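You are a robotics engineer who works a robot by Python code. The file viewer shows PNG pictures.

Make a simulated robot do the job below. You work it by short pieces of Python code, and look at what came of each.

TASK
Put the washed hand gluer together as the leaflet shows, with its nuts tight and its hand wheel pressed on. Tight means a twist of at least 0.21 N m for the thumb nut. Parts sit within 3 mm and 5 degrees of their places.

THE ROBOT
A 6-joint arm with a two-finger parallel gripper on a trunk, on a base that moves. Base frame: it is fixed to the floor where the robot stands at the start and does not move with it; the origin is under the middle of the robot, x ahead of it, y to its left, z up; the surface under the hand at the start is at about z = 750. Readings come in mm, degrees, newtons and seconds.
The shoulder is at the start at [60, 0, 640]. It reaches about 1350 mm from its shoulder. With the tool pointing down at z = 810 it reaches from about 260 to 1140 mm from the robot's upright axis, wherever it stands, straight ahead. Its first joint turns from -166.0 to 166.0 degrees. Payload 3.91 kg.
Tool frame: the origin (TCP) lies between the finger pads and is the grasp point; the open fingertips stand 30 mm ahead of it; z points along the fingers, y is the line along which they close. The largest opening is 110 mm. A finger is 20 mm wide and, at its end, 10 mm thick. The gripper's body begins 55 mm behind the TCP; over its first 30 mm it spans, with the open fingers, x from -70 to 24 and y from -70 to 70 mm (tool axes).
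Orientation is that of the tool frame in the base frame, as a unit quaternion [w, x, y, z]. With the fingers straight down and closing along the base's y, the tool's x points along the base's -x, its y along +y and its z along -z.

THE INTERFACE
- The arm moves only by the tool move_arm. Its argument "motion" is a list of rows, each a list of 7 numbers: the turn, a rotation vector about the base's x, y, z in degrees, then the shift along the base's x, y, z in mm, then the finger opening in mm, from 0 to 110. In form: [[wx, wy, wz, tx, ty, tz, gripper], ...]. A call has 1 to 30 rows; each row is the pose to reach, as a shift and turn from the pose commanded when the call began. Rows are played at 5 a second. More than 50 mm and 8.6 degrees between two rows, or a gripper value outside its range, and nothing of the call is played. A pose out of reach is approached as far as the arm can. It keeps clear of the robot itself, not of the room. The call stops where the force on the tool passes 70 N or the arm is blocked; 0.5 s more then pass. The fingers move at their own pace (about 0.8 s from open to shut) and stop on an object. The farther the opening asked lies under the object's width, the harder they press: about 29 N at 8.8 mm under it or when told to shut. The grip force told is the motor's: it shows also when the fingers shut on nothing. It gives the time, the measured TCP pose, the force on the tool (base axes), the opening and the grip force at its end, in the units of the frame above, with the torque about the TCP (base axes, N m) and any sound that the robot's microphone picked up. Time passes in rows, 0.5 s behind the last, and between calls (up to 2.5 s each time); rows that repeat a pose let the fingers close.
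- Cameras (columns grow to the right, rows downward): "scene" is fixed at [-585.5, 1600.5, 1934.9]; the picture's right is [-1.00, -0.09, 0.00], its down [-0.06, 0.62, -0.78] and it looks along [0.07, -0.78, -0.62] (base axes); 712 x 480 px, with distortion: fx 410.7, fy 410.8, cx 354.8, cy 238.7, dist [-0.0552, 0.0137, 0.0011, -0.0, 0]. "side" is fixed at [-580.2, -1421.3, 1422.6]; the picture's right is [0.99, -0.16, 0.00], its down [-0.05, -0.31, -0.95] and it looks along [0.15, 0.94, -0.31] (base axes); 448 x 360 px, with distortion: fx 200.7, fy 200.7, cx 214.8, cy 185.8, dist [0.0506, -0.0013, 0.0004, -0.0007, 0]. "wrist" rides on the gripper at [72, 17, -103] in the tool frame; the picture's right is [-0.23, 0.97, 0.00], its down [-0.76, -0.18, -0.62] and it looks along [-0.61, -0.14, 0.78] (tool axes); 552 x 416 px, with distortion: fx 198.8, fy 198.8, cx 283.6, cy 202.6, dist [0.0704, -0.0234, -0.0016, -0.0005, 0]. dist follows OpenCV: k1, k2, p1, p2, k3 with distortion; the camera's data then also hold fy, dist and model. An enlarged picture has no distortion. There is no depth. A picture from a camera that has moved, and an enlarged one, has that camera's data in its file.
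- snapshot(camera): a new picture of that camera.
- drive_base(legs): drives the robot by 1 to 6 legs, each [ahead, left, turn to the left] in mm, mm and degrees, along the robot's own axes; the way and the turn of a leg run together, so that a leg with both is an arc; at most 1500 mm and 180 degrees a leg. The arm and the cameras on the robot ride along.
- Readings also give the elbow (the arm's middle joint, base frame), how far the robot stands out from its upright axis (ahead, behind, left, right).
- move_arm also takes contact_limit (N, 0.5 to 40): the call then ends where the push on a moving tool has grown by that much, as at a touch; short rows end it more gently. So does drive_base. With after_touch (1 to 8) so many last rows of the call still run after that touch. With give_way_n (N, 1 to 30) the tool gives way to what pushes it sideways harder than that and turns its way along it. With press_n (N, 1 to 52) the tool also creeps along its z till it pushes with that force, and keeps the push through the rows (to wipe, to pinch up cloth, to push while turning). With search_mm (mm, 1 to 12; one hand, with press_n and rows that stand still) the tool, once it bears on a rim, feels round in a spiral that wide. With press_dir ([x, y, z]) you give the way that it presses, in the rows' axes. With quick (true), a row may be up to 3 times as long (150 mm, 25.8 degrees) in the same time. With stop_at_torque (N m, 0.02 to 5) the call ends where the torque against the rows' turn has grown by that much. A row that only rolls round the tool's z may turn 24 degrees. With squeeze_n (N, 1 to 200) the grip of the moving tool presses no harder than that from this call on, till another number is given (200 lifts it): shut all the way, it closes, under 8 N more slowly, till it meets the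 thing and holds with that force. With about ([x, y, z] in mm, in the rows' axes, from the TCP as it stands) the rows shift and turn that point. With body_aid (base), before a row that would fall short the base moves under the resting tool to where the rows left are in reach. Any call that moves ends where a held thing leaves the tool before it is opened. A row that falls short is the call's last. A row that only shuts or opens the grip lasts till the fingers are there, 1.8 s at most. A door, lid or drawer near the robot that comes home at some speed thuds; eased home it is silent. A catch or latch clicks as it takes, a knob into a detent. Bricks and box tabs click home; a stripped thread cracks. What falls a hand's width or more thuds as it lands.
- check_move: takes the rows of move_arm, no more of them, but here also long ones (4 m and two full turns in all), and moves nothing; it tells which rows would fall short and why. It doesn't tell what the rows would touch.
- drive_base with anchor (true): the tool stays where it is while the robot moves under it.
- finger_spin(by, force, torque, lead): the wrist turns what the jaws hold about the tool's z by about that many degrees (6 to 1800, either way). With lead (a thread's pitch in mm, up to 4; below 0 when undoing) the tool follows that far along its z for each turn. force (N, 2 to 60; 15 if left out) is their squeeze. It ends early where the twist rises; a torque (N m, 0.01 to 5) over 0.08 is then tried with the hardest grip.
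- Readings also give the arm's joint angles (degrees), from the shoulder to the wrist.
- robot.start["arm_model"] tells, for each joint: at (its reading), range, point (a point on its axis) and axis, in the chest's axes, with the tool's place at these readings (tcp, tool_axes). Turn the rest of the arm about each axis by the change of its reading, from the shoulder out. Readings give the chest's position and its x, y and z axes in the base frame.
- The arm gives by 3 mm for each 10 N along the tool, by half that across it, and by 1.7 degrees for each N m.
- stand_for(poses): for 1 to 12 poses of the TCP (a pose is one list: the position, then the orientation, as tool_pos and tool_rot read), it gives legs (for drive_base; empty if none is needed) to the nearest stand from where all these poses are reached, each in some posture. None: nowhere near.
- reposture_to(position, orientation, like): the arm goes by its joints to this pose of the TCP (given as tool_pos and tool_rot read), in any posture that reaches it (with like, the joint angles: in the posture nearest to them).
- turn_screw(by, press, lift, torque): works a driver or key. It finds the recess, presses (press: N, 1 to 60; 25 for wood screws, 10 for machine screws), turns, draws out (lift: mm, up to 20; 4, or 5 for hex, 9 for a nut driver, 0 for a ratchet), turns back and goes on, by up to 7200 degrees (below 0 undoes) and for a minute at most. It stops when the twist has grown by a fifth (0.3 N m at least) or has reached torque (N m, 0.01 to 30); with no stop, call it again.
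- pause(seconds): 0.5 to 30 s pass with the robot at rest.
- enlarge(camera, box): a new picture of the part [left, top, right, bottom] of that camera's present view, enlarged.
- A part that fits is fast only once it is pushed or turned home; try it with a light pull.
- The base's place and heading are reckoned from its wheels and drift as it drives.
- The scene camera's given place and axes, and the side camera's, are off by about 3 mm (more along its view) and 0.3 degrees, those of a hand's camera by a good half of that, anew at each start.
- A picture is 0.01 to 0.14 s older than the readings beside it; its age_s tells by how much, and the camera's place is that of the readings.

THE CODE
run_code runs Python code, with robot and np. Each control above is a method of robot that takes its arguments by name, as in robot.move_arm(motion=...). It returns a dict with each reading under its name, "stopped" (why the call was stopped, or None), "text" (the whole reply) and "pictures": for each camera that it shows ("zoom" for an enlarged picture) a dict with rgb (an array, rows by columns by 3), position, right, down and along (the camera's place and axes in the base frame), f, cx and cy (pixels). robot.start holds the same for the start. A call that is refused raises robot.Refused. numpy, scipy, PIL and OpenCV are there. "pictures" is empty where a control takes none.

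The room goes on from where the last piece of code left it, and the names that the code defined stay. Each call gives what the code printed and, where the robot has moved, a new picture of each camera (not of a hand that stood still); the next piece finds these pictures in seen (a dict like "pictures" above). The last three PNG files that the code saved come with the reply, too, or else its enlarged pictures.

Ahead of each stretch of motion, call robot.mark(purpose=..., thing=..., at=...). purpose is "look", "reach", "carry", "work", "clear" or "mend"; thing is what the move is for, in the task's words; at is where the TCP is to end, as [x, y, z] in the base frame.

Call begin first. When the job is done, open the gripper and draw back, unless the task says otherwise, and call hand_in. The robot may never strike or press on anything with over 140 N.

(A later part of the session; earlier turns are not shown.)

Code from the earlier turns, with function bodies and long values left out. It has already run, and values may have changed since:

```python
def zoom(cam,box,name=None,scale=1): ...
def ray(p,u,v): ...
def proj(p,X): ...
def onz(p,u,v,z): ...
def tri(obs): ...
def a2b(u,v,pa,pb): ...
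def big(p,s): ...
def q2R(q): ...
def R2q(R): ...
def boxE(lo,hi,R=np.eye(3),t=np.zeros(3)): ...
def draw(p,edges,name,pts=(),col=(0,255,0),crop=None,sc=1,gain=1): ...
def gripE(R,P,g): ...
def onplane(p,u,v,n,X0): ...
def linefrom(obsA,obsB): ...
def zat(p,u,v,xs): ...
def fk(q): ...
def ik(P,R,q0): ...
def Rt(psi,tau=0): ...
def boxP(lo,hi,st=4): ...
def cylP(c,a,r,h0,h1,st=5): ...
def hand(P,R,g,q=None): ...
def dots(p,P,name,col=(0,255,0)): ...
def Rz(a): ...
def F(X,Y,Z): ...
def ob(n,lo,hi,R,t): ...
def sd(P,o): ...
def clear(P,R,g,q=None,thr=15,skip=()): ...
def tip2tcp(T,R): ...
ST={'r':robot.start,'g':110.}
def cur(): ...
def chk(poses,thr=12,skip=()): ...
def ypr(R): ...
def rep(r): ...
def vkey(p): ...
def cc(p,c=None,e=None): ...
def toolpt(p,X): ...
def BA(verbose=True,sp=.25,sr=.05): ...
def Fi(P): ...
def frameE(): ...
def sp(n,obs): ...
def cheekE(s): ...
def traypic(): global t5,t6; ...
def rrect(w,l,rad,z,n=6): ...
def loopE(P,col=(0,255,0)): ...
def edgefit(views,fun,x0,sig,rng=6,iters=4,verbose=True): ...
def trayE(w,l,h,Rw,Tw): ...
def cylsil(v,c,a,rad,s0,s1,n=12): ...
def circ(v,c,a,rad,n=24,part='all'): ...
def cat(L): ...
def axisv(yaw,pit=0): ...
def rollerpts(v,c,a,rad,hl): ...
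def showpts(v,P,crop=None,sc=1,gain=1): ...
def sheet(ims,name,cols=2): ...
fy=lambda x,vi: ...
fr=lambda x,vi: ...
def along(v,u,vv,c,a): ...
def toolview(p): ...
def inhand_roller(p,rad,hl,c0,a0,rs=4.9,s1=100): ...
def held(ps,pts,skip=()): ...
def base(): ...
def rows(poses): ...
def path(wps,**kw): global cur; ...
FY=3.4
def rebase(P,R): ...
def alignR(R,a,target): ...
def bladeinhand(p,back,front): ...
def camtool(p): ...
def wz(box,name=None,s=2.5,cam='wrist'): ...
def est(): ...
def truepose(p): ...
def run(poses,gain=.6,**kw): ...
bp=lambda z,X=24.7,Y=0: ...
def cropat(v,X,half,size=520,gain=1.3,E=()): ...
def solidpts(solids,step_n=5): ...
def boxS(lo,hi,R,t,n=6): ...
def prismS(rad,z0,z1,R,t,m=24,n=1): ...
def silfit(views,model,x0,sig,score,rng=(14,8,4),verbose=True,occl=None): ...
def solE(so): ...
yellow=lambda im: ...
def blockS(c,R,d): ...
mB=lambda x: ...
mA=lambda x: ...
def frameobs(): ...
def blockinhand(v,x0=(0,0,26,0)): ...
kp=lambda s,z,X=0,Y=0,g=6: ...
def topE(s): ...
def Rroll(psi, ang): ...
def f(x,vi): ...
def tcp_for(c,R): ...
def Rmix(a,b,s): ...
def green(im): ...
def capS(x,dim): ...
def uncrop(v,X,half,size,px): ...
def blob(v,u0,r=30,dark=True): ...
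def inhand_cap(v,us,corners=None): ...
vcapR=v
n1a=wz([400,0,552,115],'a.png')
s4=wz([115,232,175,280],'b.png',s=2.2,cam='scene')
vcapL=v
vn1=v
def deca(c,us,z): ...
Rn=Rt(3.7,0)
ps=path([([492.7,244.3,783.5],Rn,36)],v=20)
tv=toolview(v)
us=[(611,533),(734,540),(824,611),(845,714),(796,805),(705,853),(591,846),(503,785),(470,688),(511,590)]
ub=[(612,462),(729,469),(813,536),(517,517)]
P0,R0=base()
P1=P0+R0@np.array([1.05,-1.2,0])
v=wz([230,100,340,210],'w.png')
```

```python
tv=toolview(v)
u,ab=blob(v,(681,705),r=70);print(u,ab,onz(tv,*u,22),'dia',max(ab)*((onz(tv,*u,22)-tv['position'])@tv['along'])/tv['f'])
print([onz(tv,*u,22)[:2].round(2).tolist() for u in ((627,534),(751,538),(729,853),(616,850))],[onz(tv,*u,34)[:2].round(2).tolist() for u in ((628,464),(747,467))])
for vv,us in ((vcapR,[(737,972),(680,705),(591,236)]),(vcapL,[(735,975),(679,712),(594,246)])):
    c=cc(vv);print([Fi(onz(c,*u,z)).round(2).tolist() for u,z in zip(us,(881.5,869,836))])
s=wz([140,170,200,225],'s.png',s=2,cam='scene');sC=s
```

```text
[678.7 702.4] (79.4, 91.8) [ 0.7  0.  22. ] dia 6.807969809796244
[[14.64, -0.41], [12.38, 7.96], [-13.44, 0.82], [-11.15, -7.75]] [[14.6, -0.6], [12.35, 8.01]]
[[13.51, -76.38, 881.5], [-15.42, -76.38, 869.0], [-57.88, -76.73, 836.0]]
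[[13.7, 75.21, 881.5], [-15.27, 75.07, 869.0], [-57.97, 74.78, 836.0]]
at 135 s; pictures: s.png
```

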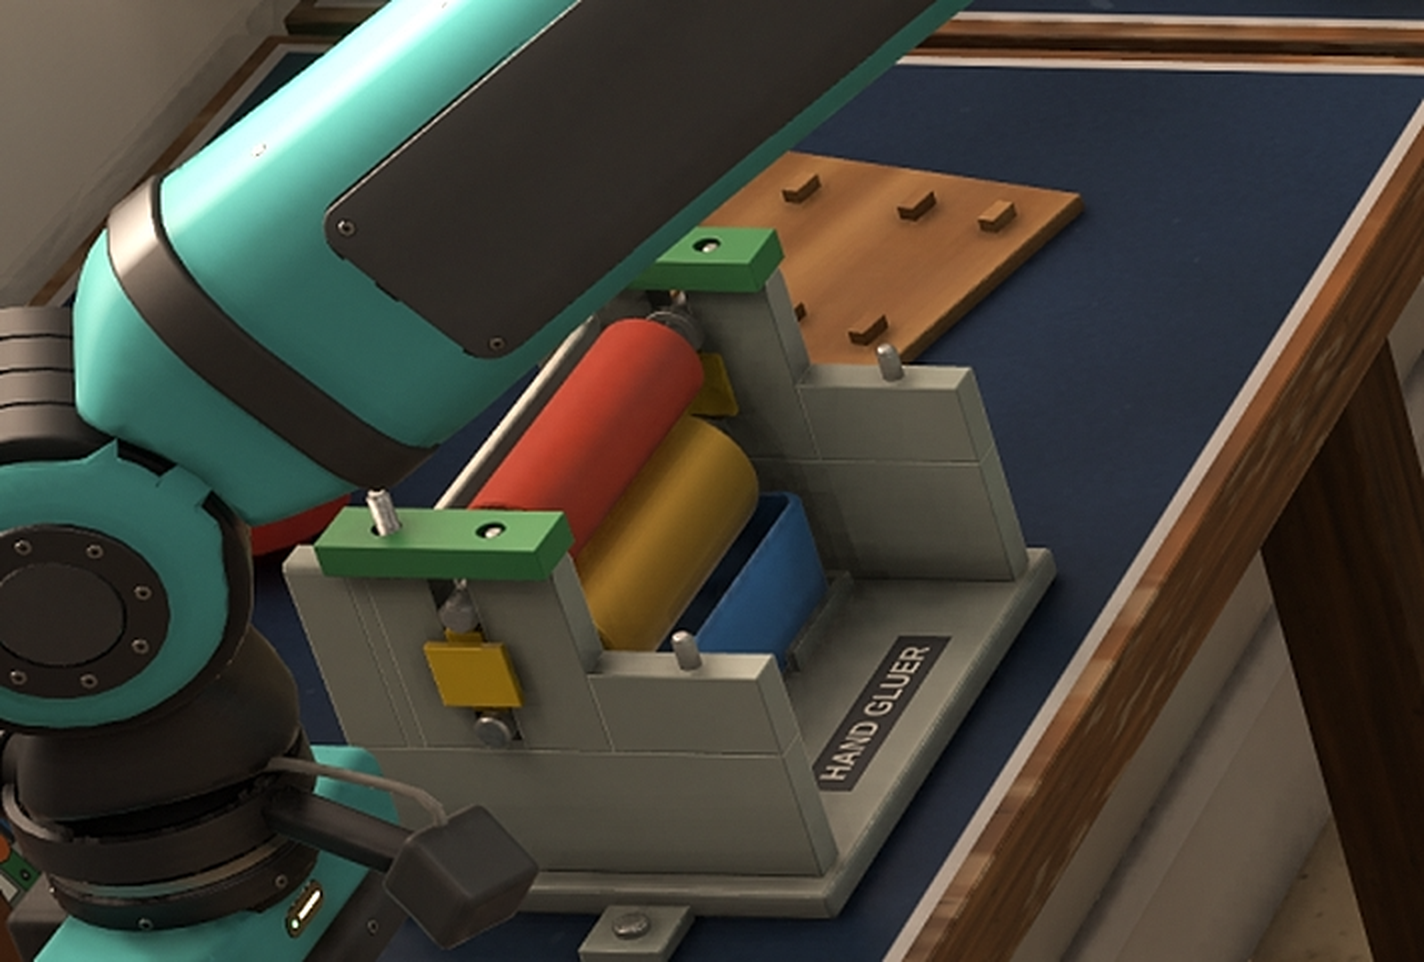

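```python
nc=np.array([0.6,0.1,34.]);Rs=Rt(93.4,0)
P0,R0=base();hov=F(14.2,-76.2,887.5)-Rs@nc
pts=cylP(np.array([.6,.1,28]),np.array([0,0,1.]),14,-6,6,3)
wps=[(P0+[0,0,35],R0,15),(P0+[12,-75,150],Rmix(R0,Rs,.35),15),(F(5,60,948),Rmix(R0,Rs,.62),15),(hov+[0,8,18],Rs,15),(hov,Rs,15)]
dense=path(wps,blend=20,n=70,ease=False);chk([(a,b,26) for a,b,c in dense],thr=20,skip=('table',));held(dense[:-3],pts,skip=('table',))
ps=path(wps,v=42,blend=20);print(len(ps))
```

```text
rows 70 q end [   9.6   -9.     0.   115.    -0.    74.  -103. ] near {'fing/studR': (13.6, 69)}
held near {'studR': (20.3, 66)}
15
at 135 s; pictures: none, as the robot has not moved
```

```python
robot.mark(purpose="carry",thing="first thumb nut",at=(F(14.2,-76.2,880)-Rs@nc).round(1).tolist())
r=run(ps)
v=wz([200,50,380,210],'w.png');s=wz([155,172,180,192],'s.png',s=1.6,cam='scene');vnR=v
T_,R_=v['tool'];print('nut bottom',Fi(T_+R_@nc))
```

```text
stop: None | tcp [546.2 -81.7 920.6] tip [546.2 -81.6 890.6] psi,tau,roll [93.16, 0.25, 0.07] F [0.5, -0.2, 0.8] T [-0.01, -0.02, 0.02] gap 25.2 gf 28.8
    joints allow a turn about the tool's z of: [270.0, -70.0]
   est [545.2 -81.6 920.6] frame [ 15.3 -75.3 920.6] [93.22, 0.21, 0.1] err [ 0.9  0.3 -0.9]
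nut bottom [ 14.7 -75.8 886.6]
at 139 s; pictures: scene, wrist, side, w.png, s.png
```

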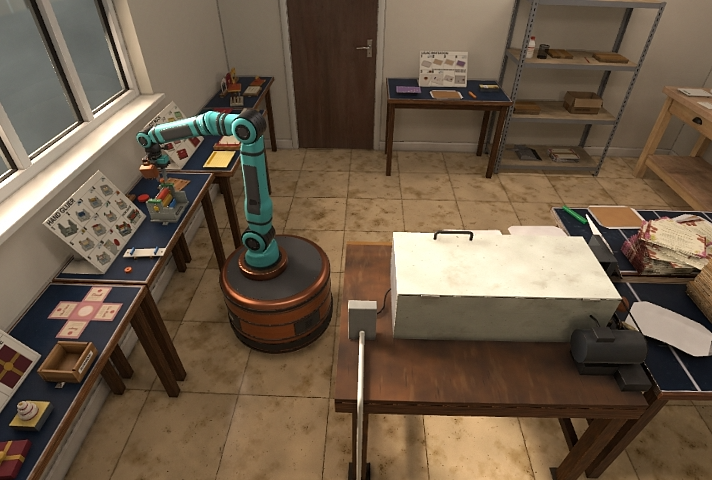

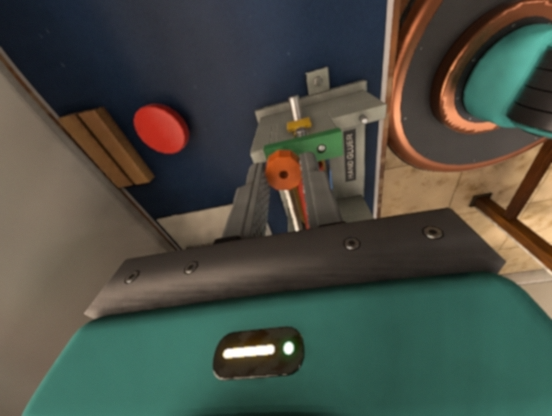

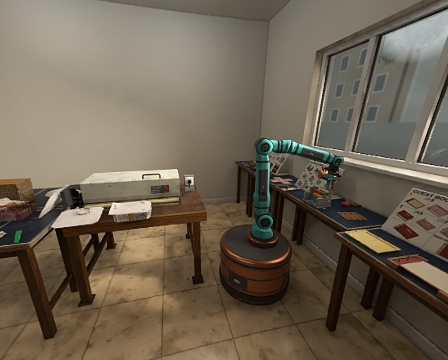

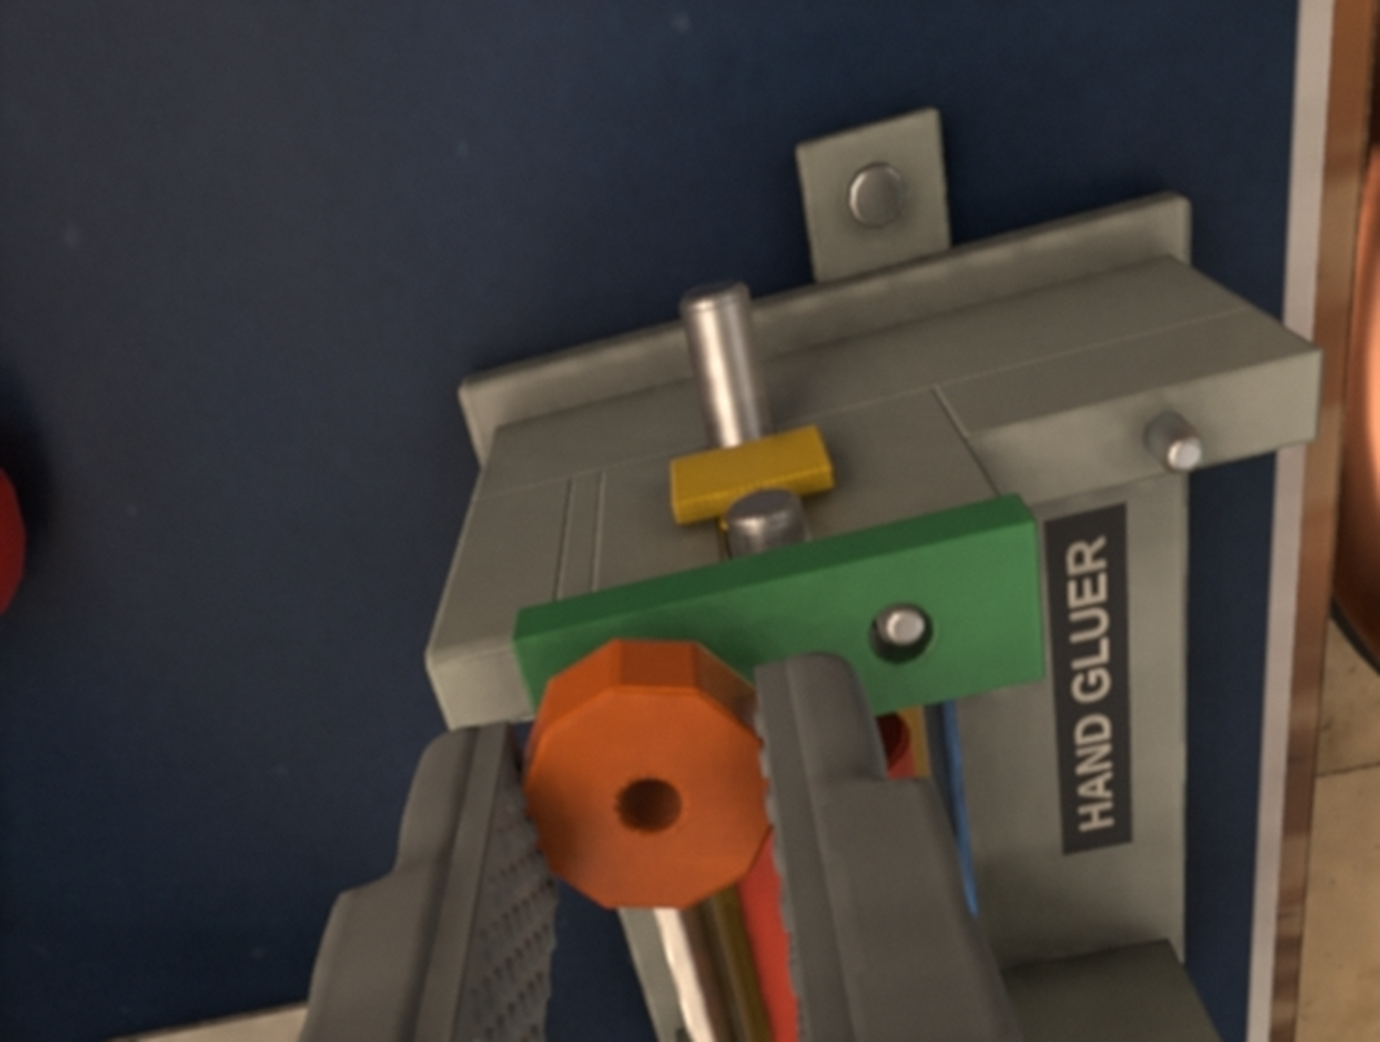

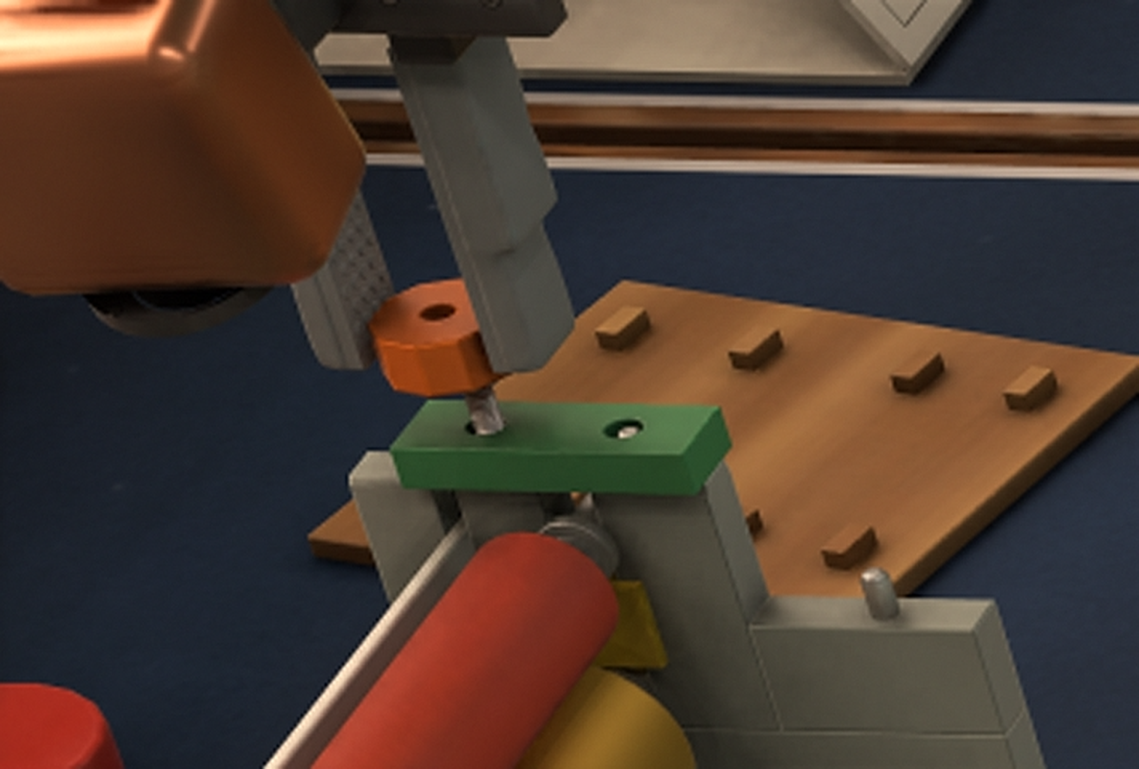

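```python
c=cc(v)
for dz in(-1,0,1): print(dz,Fi(onz(c,905,627,869+dz)).round(2).tolist(),Fi(onz(c,1184,453,836+dz)).round(2).tolist())
print('nut',Fi(T_+R_@nc).round(2).tolist(),onz(toolview(v),649,804,22))
cs_=cc(s)
for z in (897.5,898.5,899.5): print('scene nut',Fi(onz(cs_,437,312,z)))
print(Fi(onz(cs_,627,432,869)),Fi(onz(cs_,875,577,836)))
vw3=wz([120,90,210,165],'a.png');vsh=wz([265,80,325,140],'b.png',s=2)
```

```text
-1 [-16.88, -75.31, 868.0] [-59.72, -75.99, 835.0]
0 [-16.78, -75.78, 869.0] [-59.41, -76.37, 836.0]
1 [-16.68, -76.24, 870.0] [-59.1, -76.75, 837.0]
nut [14.74, -75.77, 886.57] [ 0.9  0.  22. ]
scene nut [ 18.2 -76.3 897.5]
scene nut [ 17.2 -74.7 898.5]
scene nut [ 16.2 -73.  899.5]
[-12.9 -77.6 869. ] [-56.9 -75.9 836. ]
at 139 s; pictures: a.png, b.png
```

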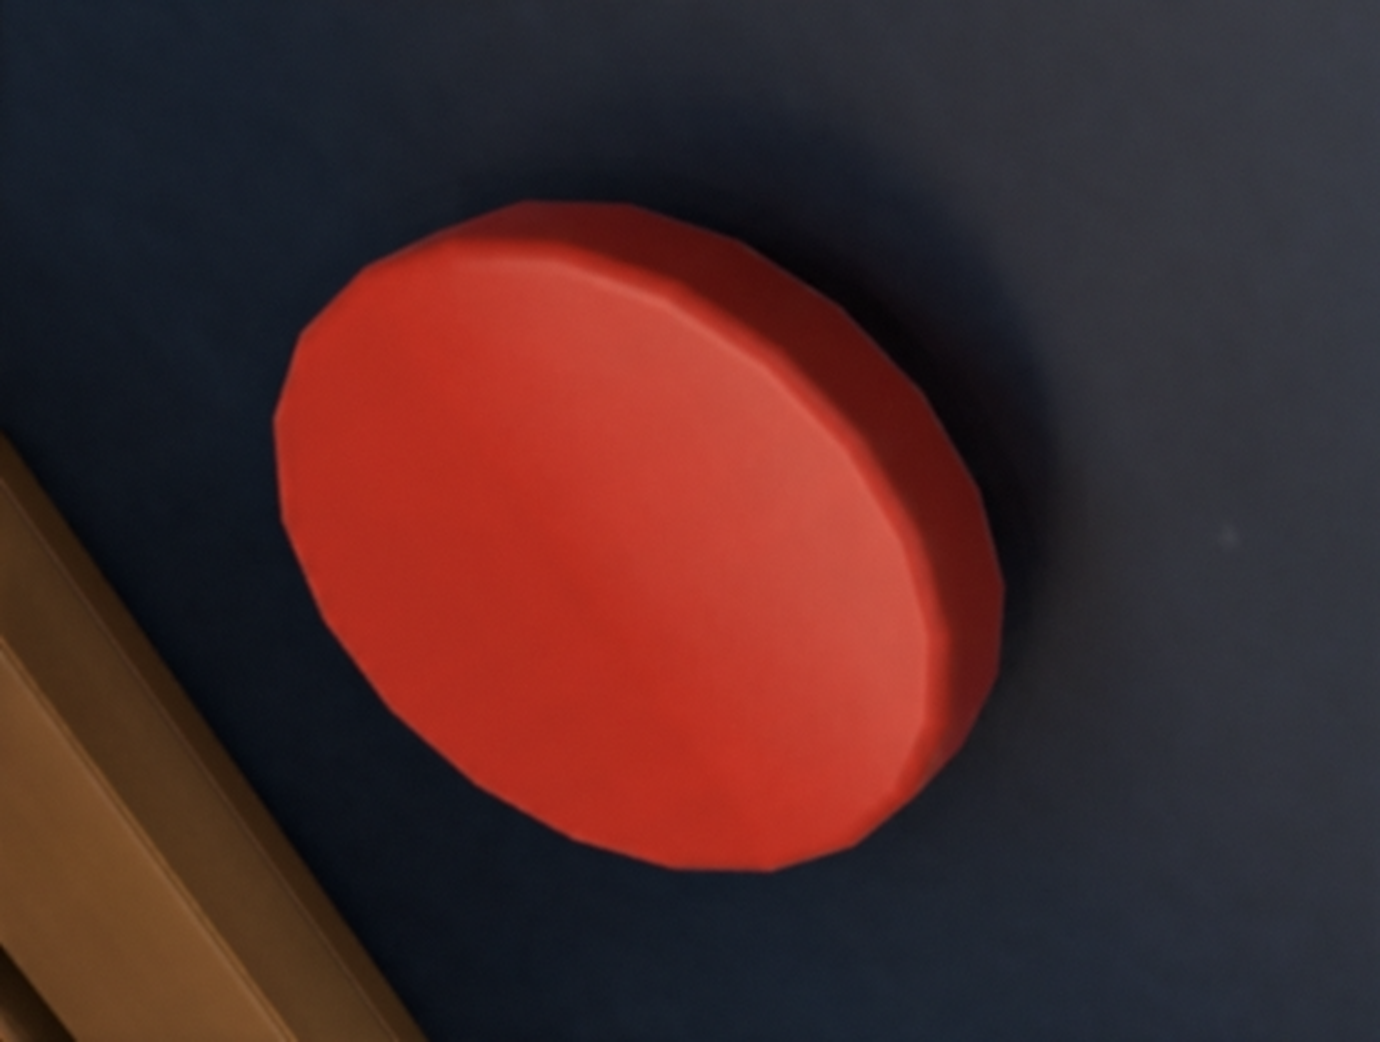

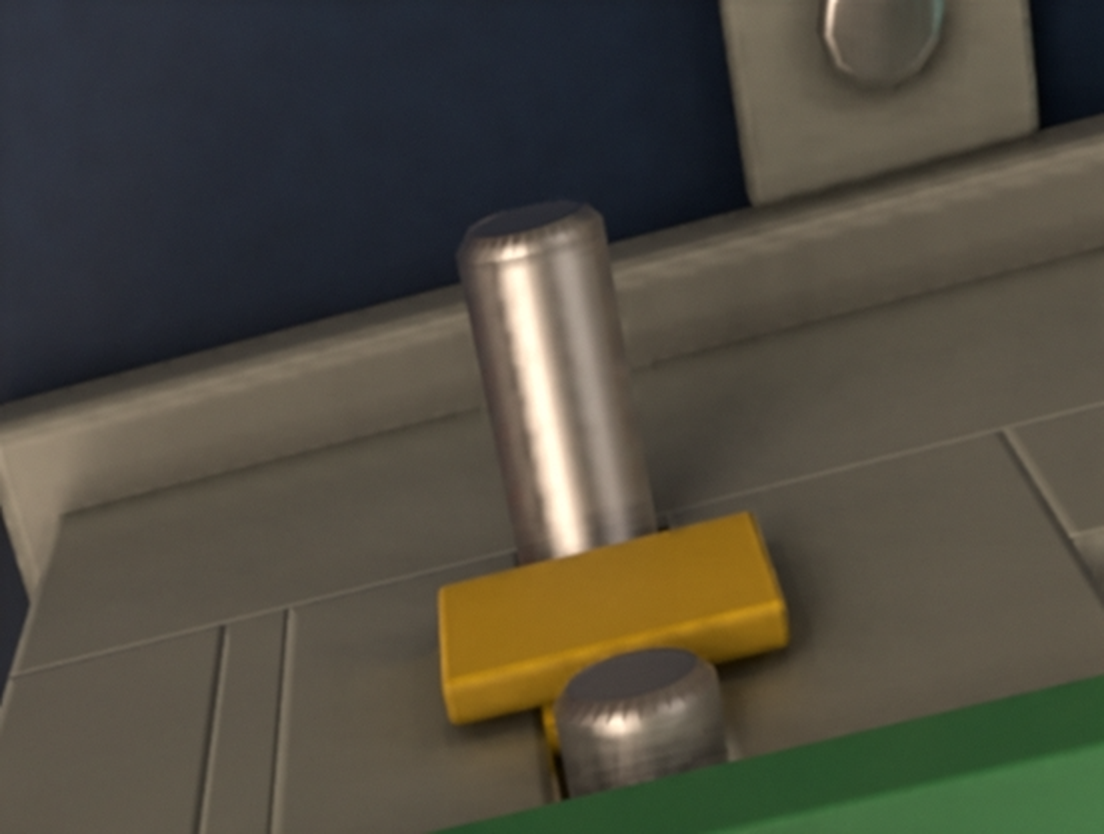

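```python
P0,R0=base();d=Rz(FY)@np.array([-2.6,0.2,0])
ps=[(P0+d+[0,0,-z],Rs,15) for z in (1.5,3,4.5,6,7.5,9,11,13,15,16.5)]
r=run(ps,contact_limit=4)
v=wz([200,50,380,210],'w.png');s=wz([155,172,180,192],'s.png',s=1.6,cam='scene')
T_,R_=v['tool'];print('nut bottom',Fi(T_+R_@nc))
```

```text
stop: stopped in row 7: the force on the tool changed by as much as was asked; the commanded pose now lies on the row's line, as far along as the tool got | tcp [543.  -81.7 915.6] tip [543.  -81.6 885.6] psi,tau,roll [93.16, 0.24, -0.09] F [0.7, 0.0, -0.2] T [-0.02, -0.06, -0.02] gap 25.2 gf 29.1
    joints allow a turn about the tool's z of: [270.0, -70.0] / stopped in row 7: the force on the tool changed by as much as was asked; the commanded pose now lies on the row's line, as far along as the tool got
   est [542.9 -82.3 915.8] frame [ 13.  -75.9 915.8] [93.17, 0.22, -0.08] err [ 0.7 -0.6 11.3]
nut bottom [ 12.8 -76.5 881.8]
at 140 s; pictures: scene, wrist, side, w.png, s.png
```

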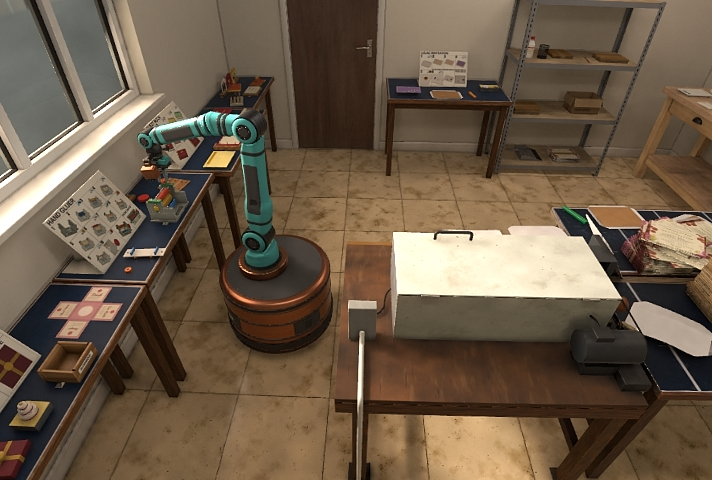

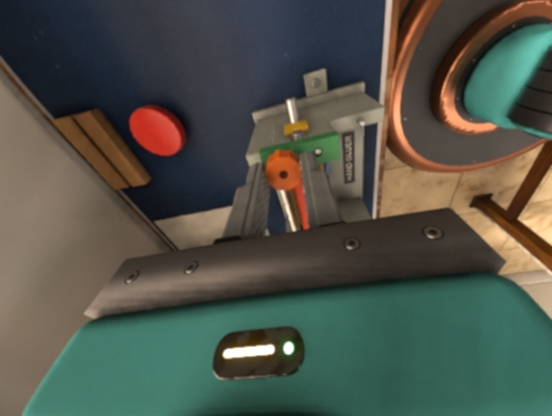

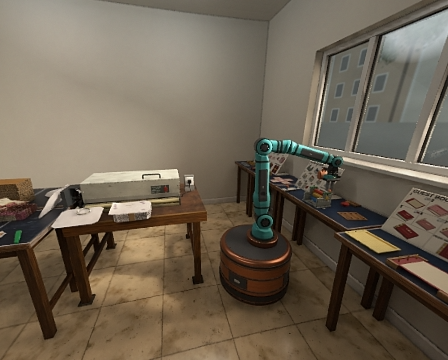

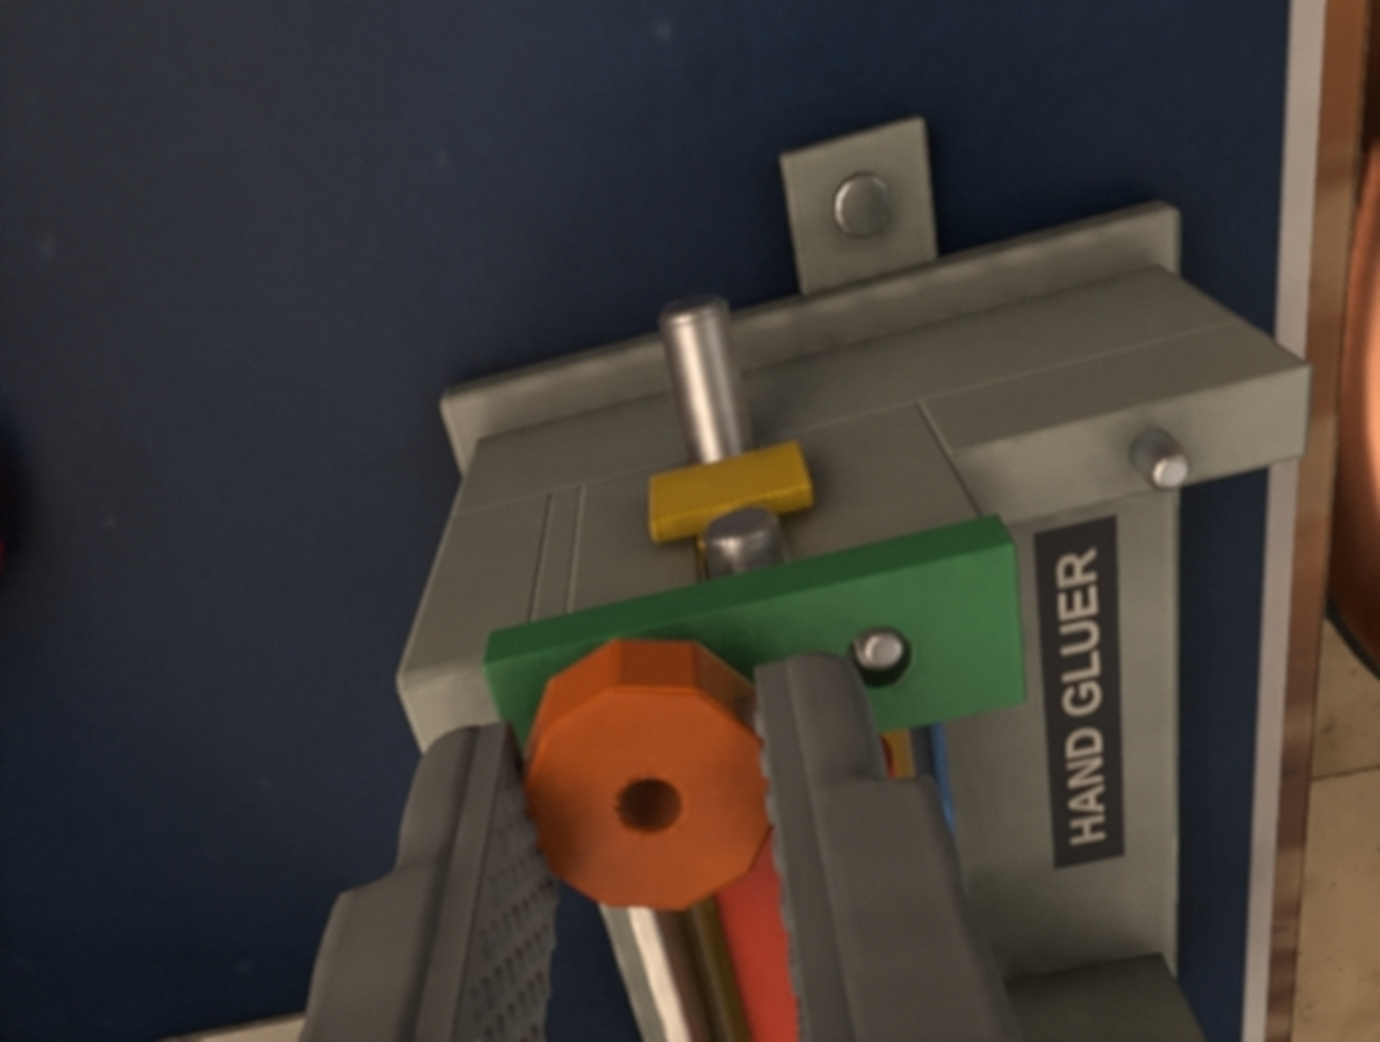

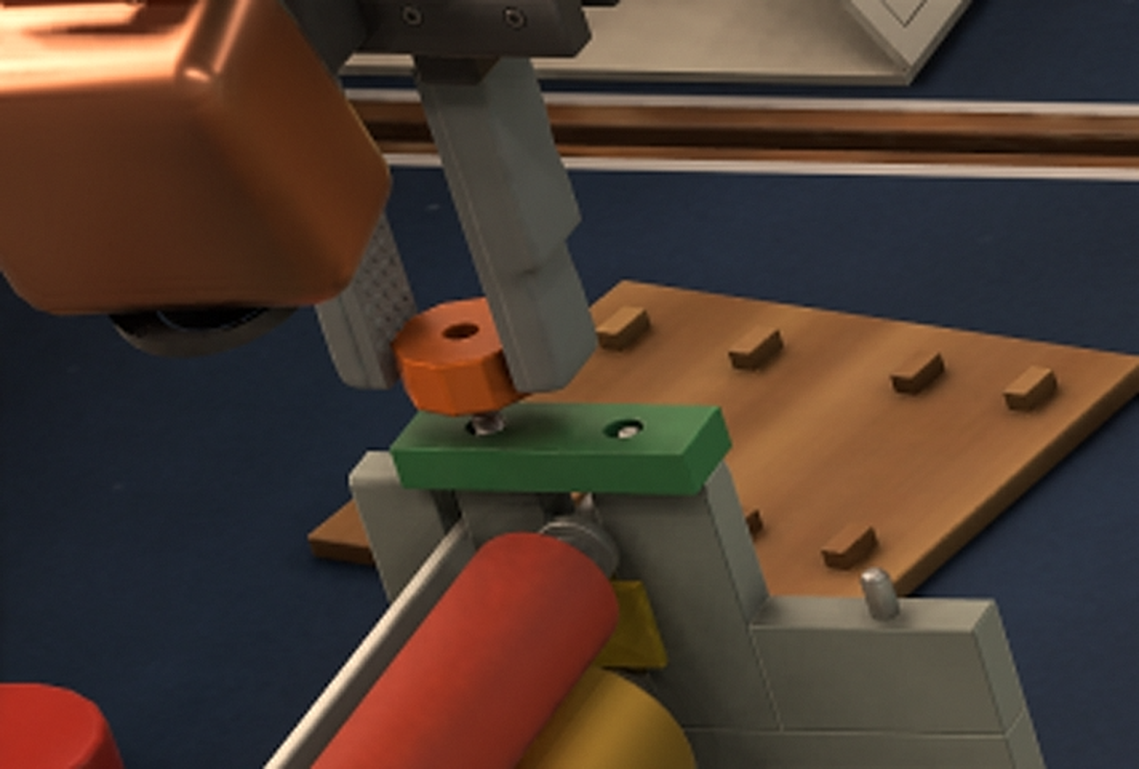

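```python
c=cc(v)
for dz in(-1,0,1): print(dz,Fi(onz(c,880,650,869+dz)).round(2).tolist(),Fi(onz(c,1169,469,836+dz)).round(2).tolist())
print('nut',Fi(T_+R_@nc).round(2).tolist(),onz(toolview(v),649,804,22))
cs_=cc(s)
for z in (892.5,893.5,894.5): print('scene nut',Fi(onz(cs_,460,331,z)))
sd_=wz([312,170,332,190],'a.png',s=2,cam='side')
draw(cc(sd_),[(F(14.5,-76,862),F(14.5,-76,900))],'a.png',pts=[F(14.5,-76,881.5),F(-14.5,-76,869),F(-57,-76,836)])
```

```text
-1 [-15.04, -76.1, 868.0] [-58.0, -76.88, 835.0]
0 [-14.97, -76.58, 869.0] [-57.71, -77.27, 836.0]
1 [-14.89, -77.06, 870.0] [-57.41, -77.66, 837.0]
nut [12.85, -76.53, 881.83] [ 0.9  0.  22. ]
scene nut [ 15.3 -77.4 892.5]
scene nut [ 14.3 -75.7 893.5]
scene nut [ 13.3 -74.  894.5]
at 140 s; pictures: a.png
```

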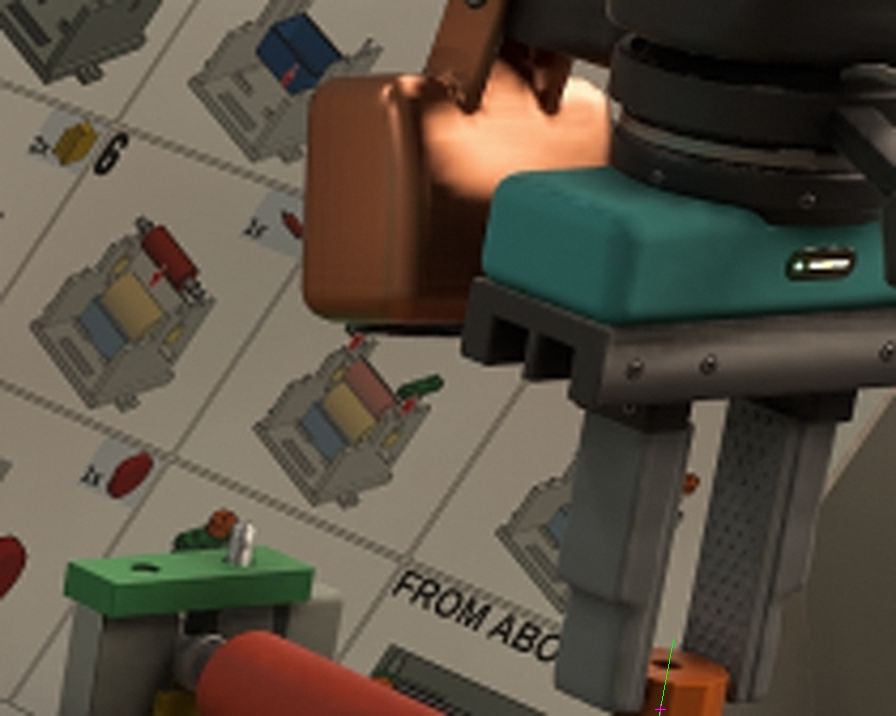

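```python
P0,R0=base();d=Rz(FY)@np.array([0.8,0.2,0])
ps=[(P0+d+[0,0,-z],R0,15) for z in (0.5,1.5,2.5,3.5,4.5,6,8,10,12)]
r=run(ps,contact_limit=7)
v=wz([200,50,380,210],'w.png');s=wz([155,172,180,192],'s.png',s=1.6,cam='scene')
T_,R_=v['tool'];print('nut bottom',Fi(T_+R_@nc))
```

```text
stop: stopped in row 8: the force on the tool changed by as much as was asked; the commanded pose now lies on the row's line, as far along as the tool got | tcp [545.  -82.7 908.1] tip [545.  -82.5 878.1] psi,tau,roll [93.32, 0.4, -0.09] F [7.7, 1.5, 1.1] T [-0.01, -0.15, -0.01] gap 25.2 gf 28.8
    joints allow a turn about the tool's z of: [270.0, -70.0] / stopped in row 8: the force on the tool changed by as much as was asked; the commanded pose now lies on the row's line, as far along as the tool got
   est [544.  -82.7 909.7] frame [ 14.  -76.4 909.7] [93.2, 0.24, -0.04] err [ 0.3 -0.7  5.9]
nut bottom [ 13.6 -76.9 876.2]
at 143 s; pictures: scene, wrist, side, w.png, s.png
```

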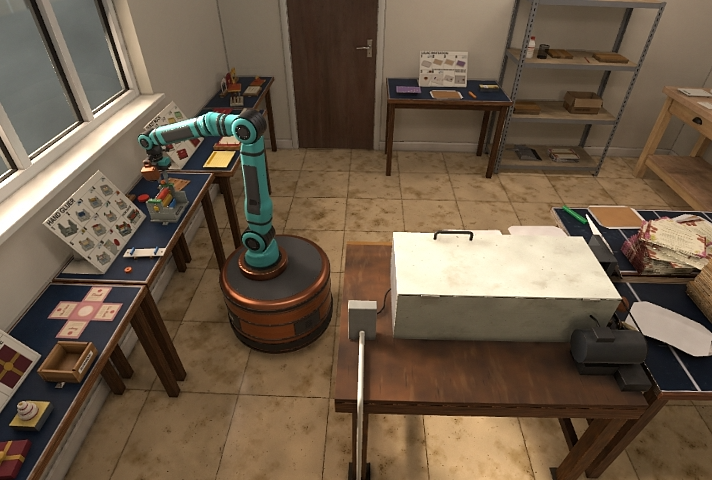

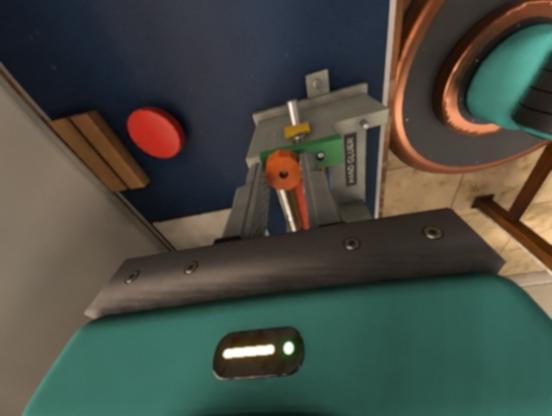

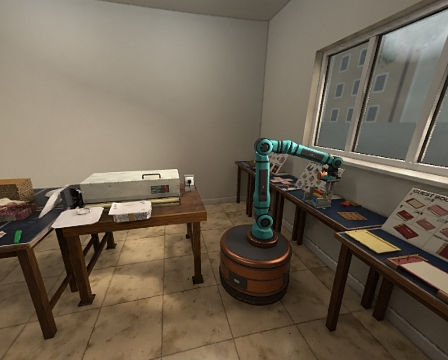

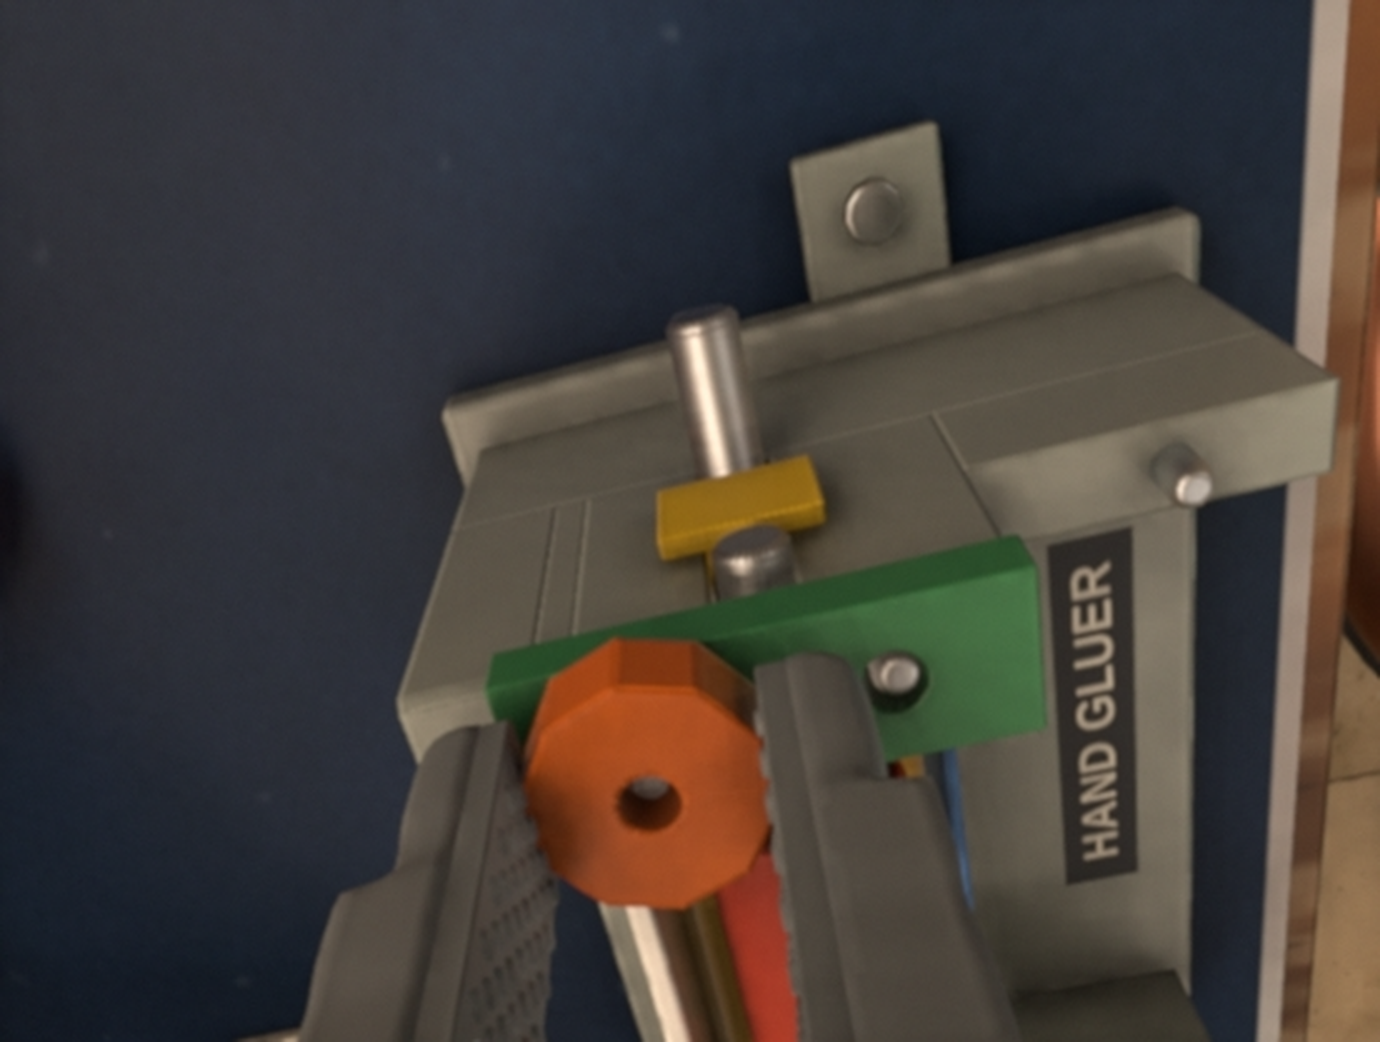

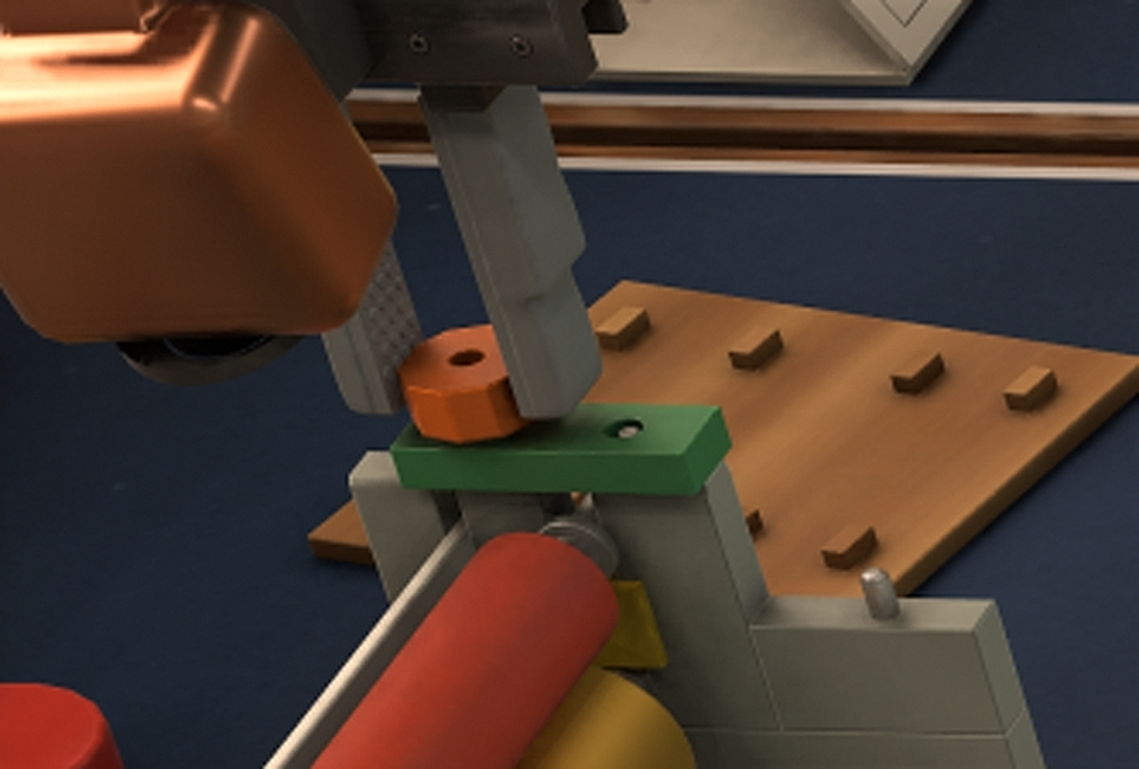

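```python
robot.mark(purpose="work",thing="first thumb nut",at=F(14.5,-76,905).round(1).tolist())
P0,R0=base();ax_=R0@np.array([0.7,0.0,0]);sh=[1.1,0.2,0]
mo=[[0,0,-a,*sh,15] for a in (0,12,32,54,76,98,120,142,162,176,180)]
try:
    r=robot.move_arm(motion=mo,press_n=3,about=ax_.round(2).tolist(),stop_at_torque=0.15)
    rep(r);rebase(*est());T,R=base();print(Fi(T),Fi(T+R@nc))
    v=wz([200,50,380,210],'w.png');s=wz([155,172,180,192],'s.png',s=1.6,cam='scene')
except robot.Refused as e: print('refused',e)
```

```text
stop: None | tcp [545.4 -82.9 909.8] tip [545.4 -82.9 879.8] psi,tau,roll [-86.92, -0.08, -0.08] F [0.4, 1.6, 3.5] T [0.04, 0.06, 0.04] gap 25.1 gf 29.0
    joints allow a turn about the tool's z of: [90.0, -250.0]
[ 15.  -76.  908.8] [ 15.  -75.4 874.8]
at 146 s; pictures: scene, wrist, side, w.png, s.png
```

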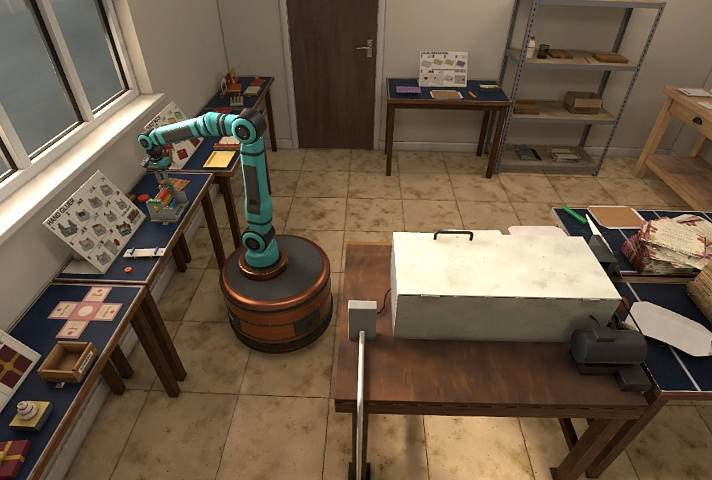

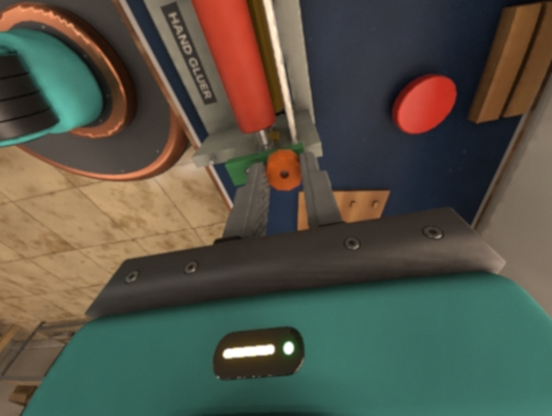

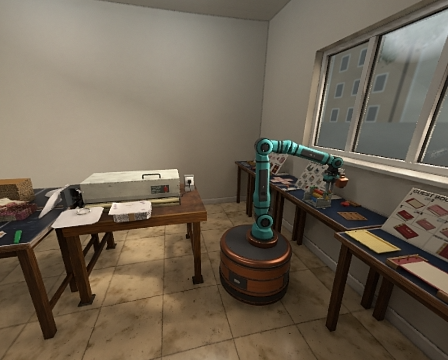

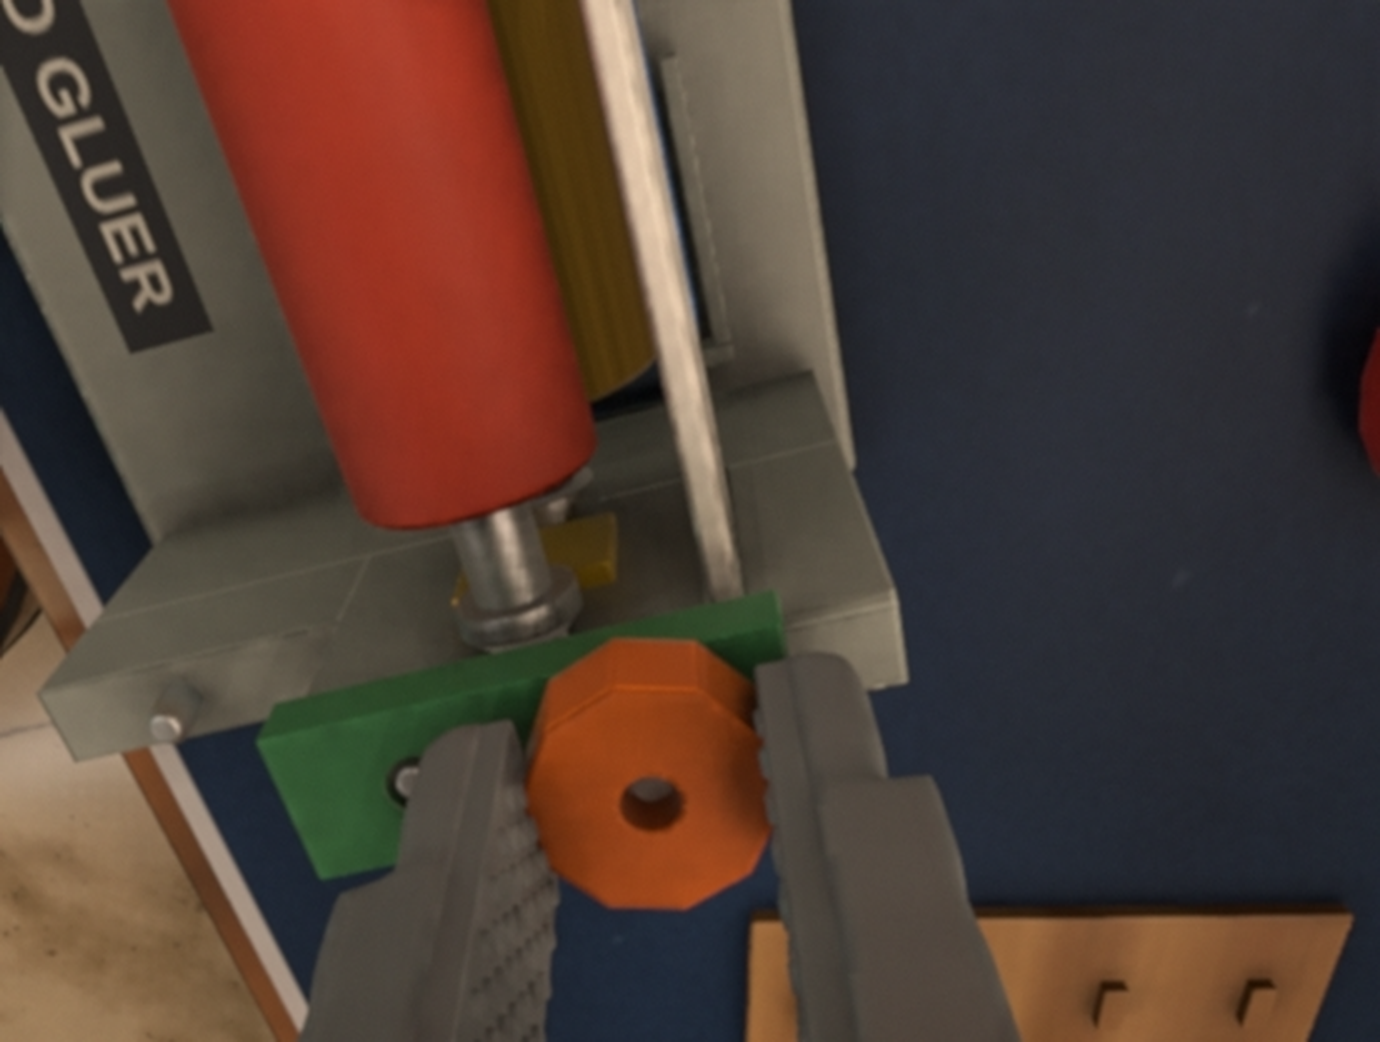

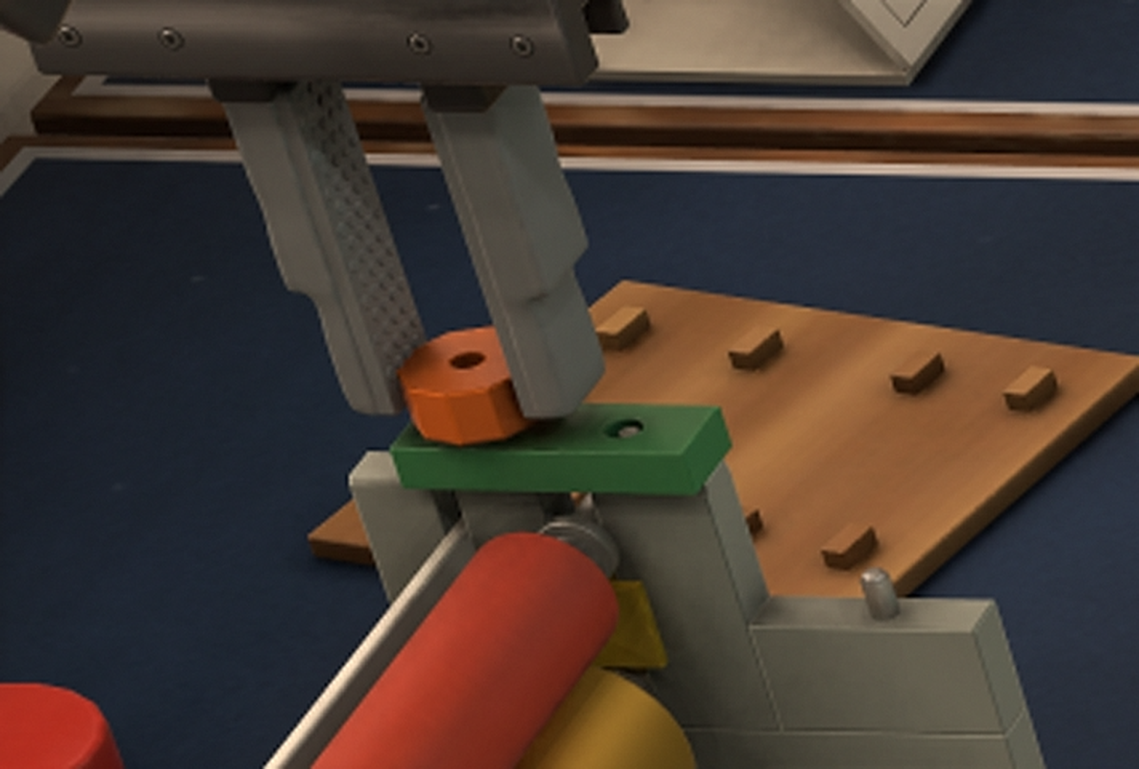

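```python
sh=[0.1,0.8,0.6]
mo=[[0,0,0,0,0,0.3,35]]+[[0,0,a,*sh,35] for a in (14,37,60,83,106,129,144)]
r=robot.move_arm(motion=mo);rep(r);rebase(*est());ST['g']=35;print(Fi(base()[0]))
v=wz([230,100,340,210],'w.png');tv=toolview(v)
u,ab=blob(v,(690,700),r=70);print(u,[onz(tv,*u,z) for z in (21,22,23)])
```

```text
stop: None | tcp [545.3 -82.7 909.7] tip [545.4 -82.6 879.7] psi,tau,roll [57.74, 0.26, -0.01] F [0.1, -0.3, 0.2] T [0.01, 0.0, 0.0] gap 35.1 gf 0.1
    joints allow a turn about the tool's z of: [240.0, -100.0]
[ 14.1 -76.6 908.8]
[673.6 713.6] [array([ 0.4, -0.4, 21. ]), array([-0.2, -0.5, 22. ]), array([-0.7, -0.7, 23. ])]
at 148 s; pictures: scene, wrist, side, w.png
```

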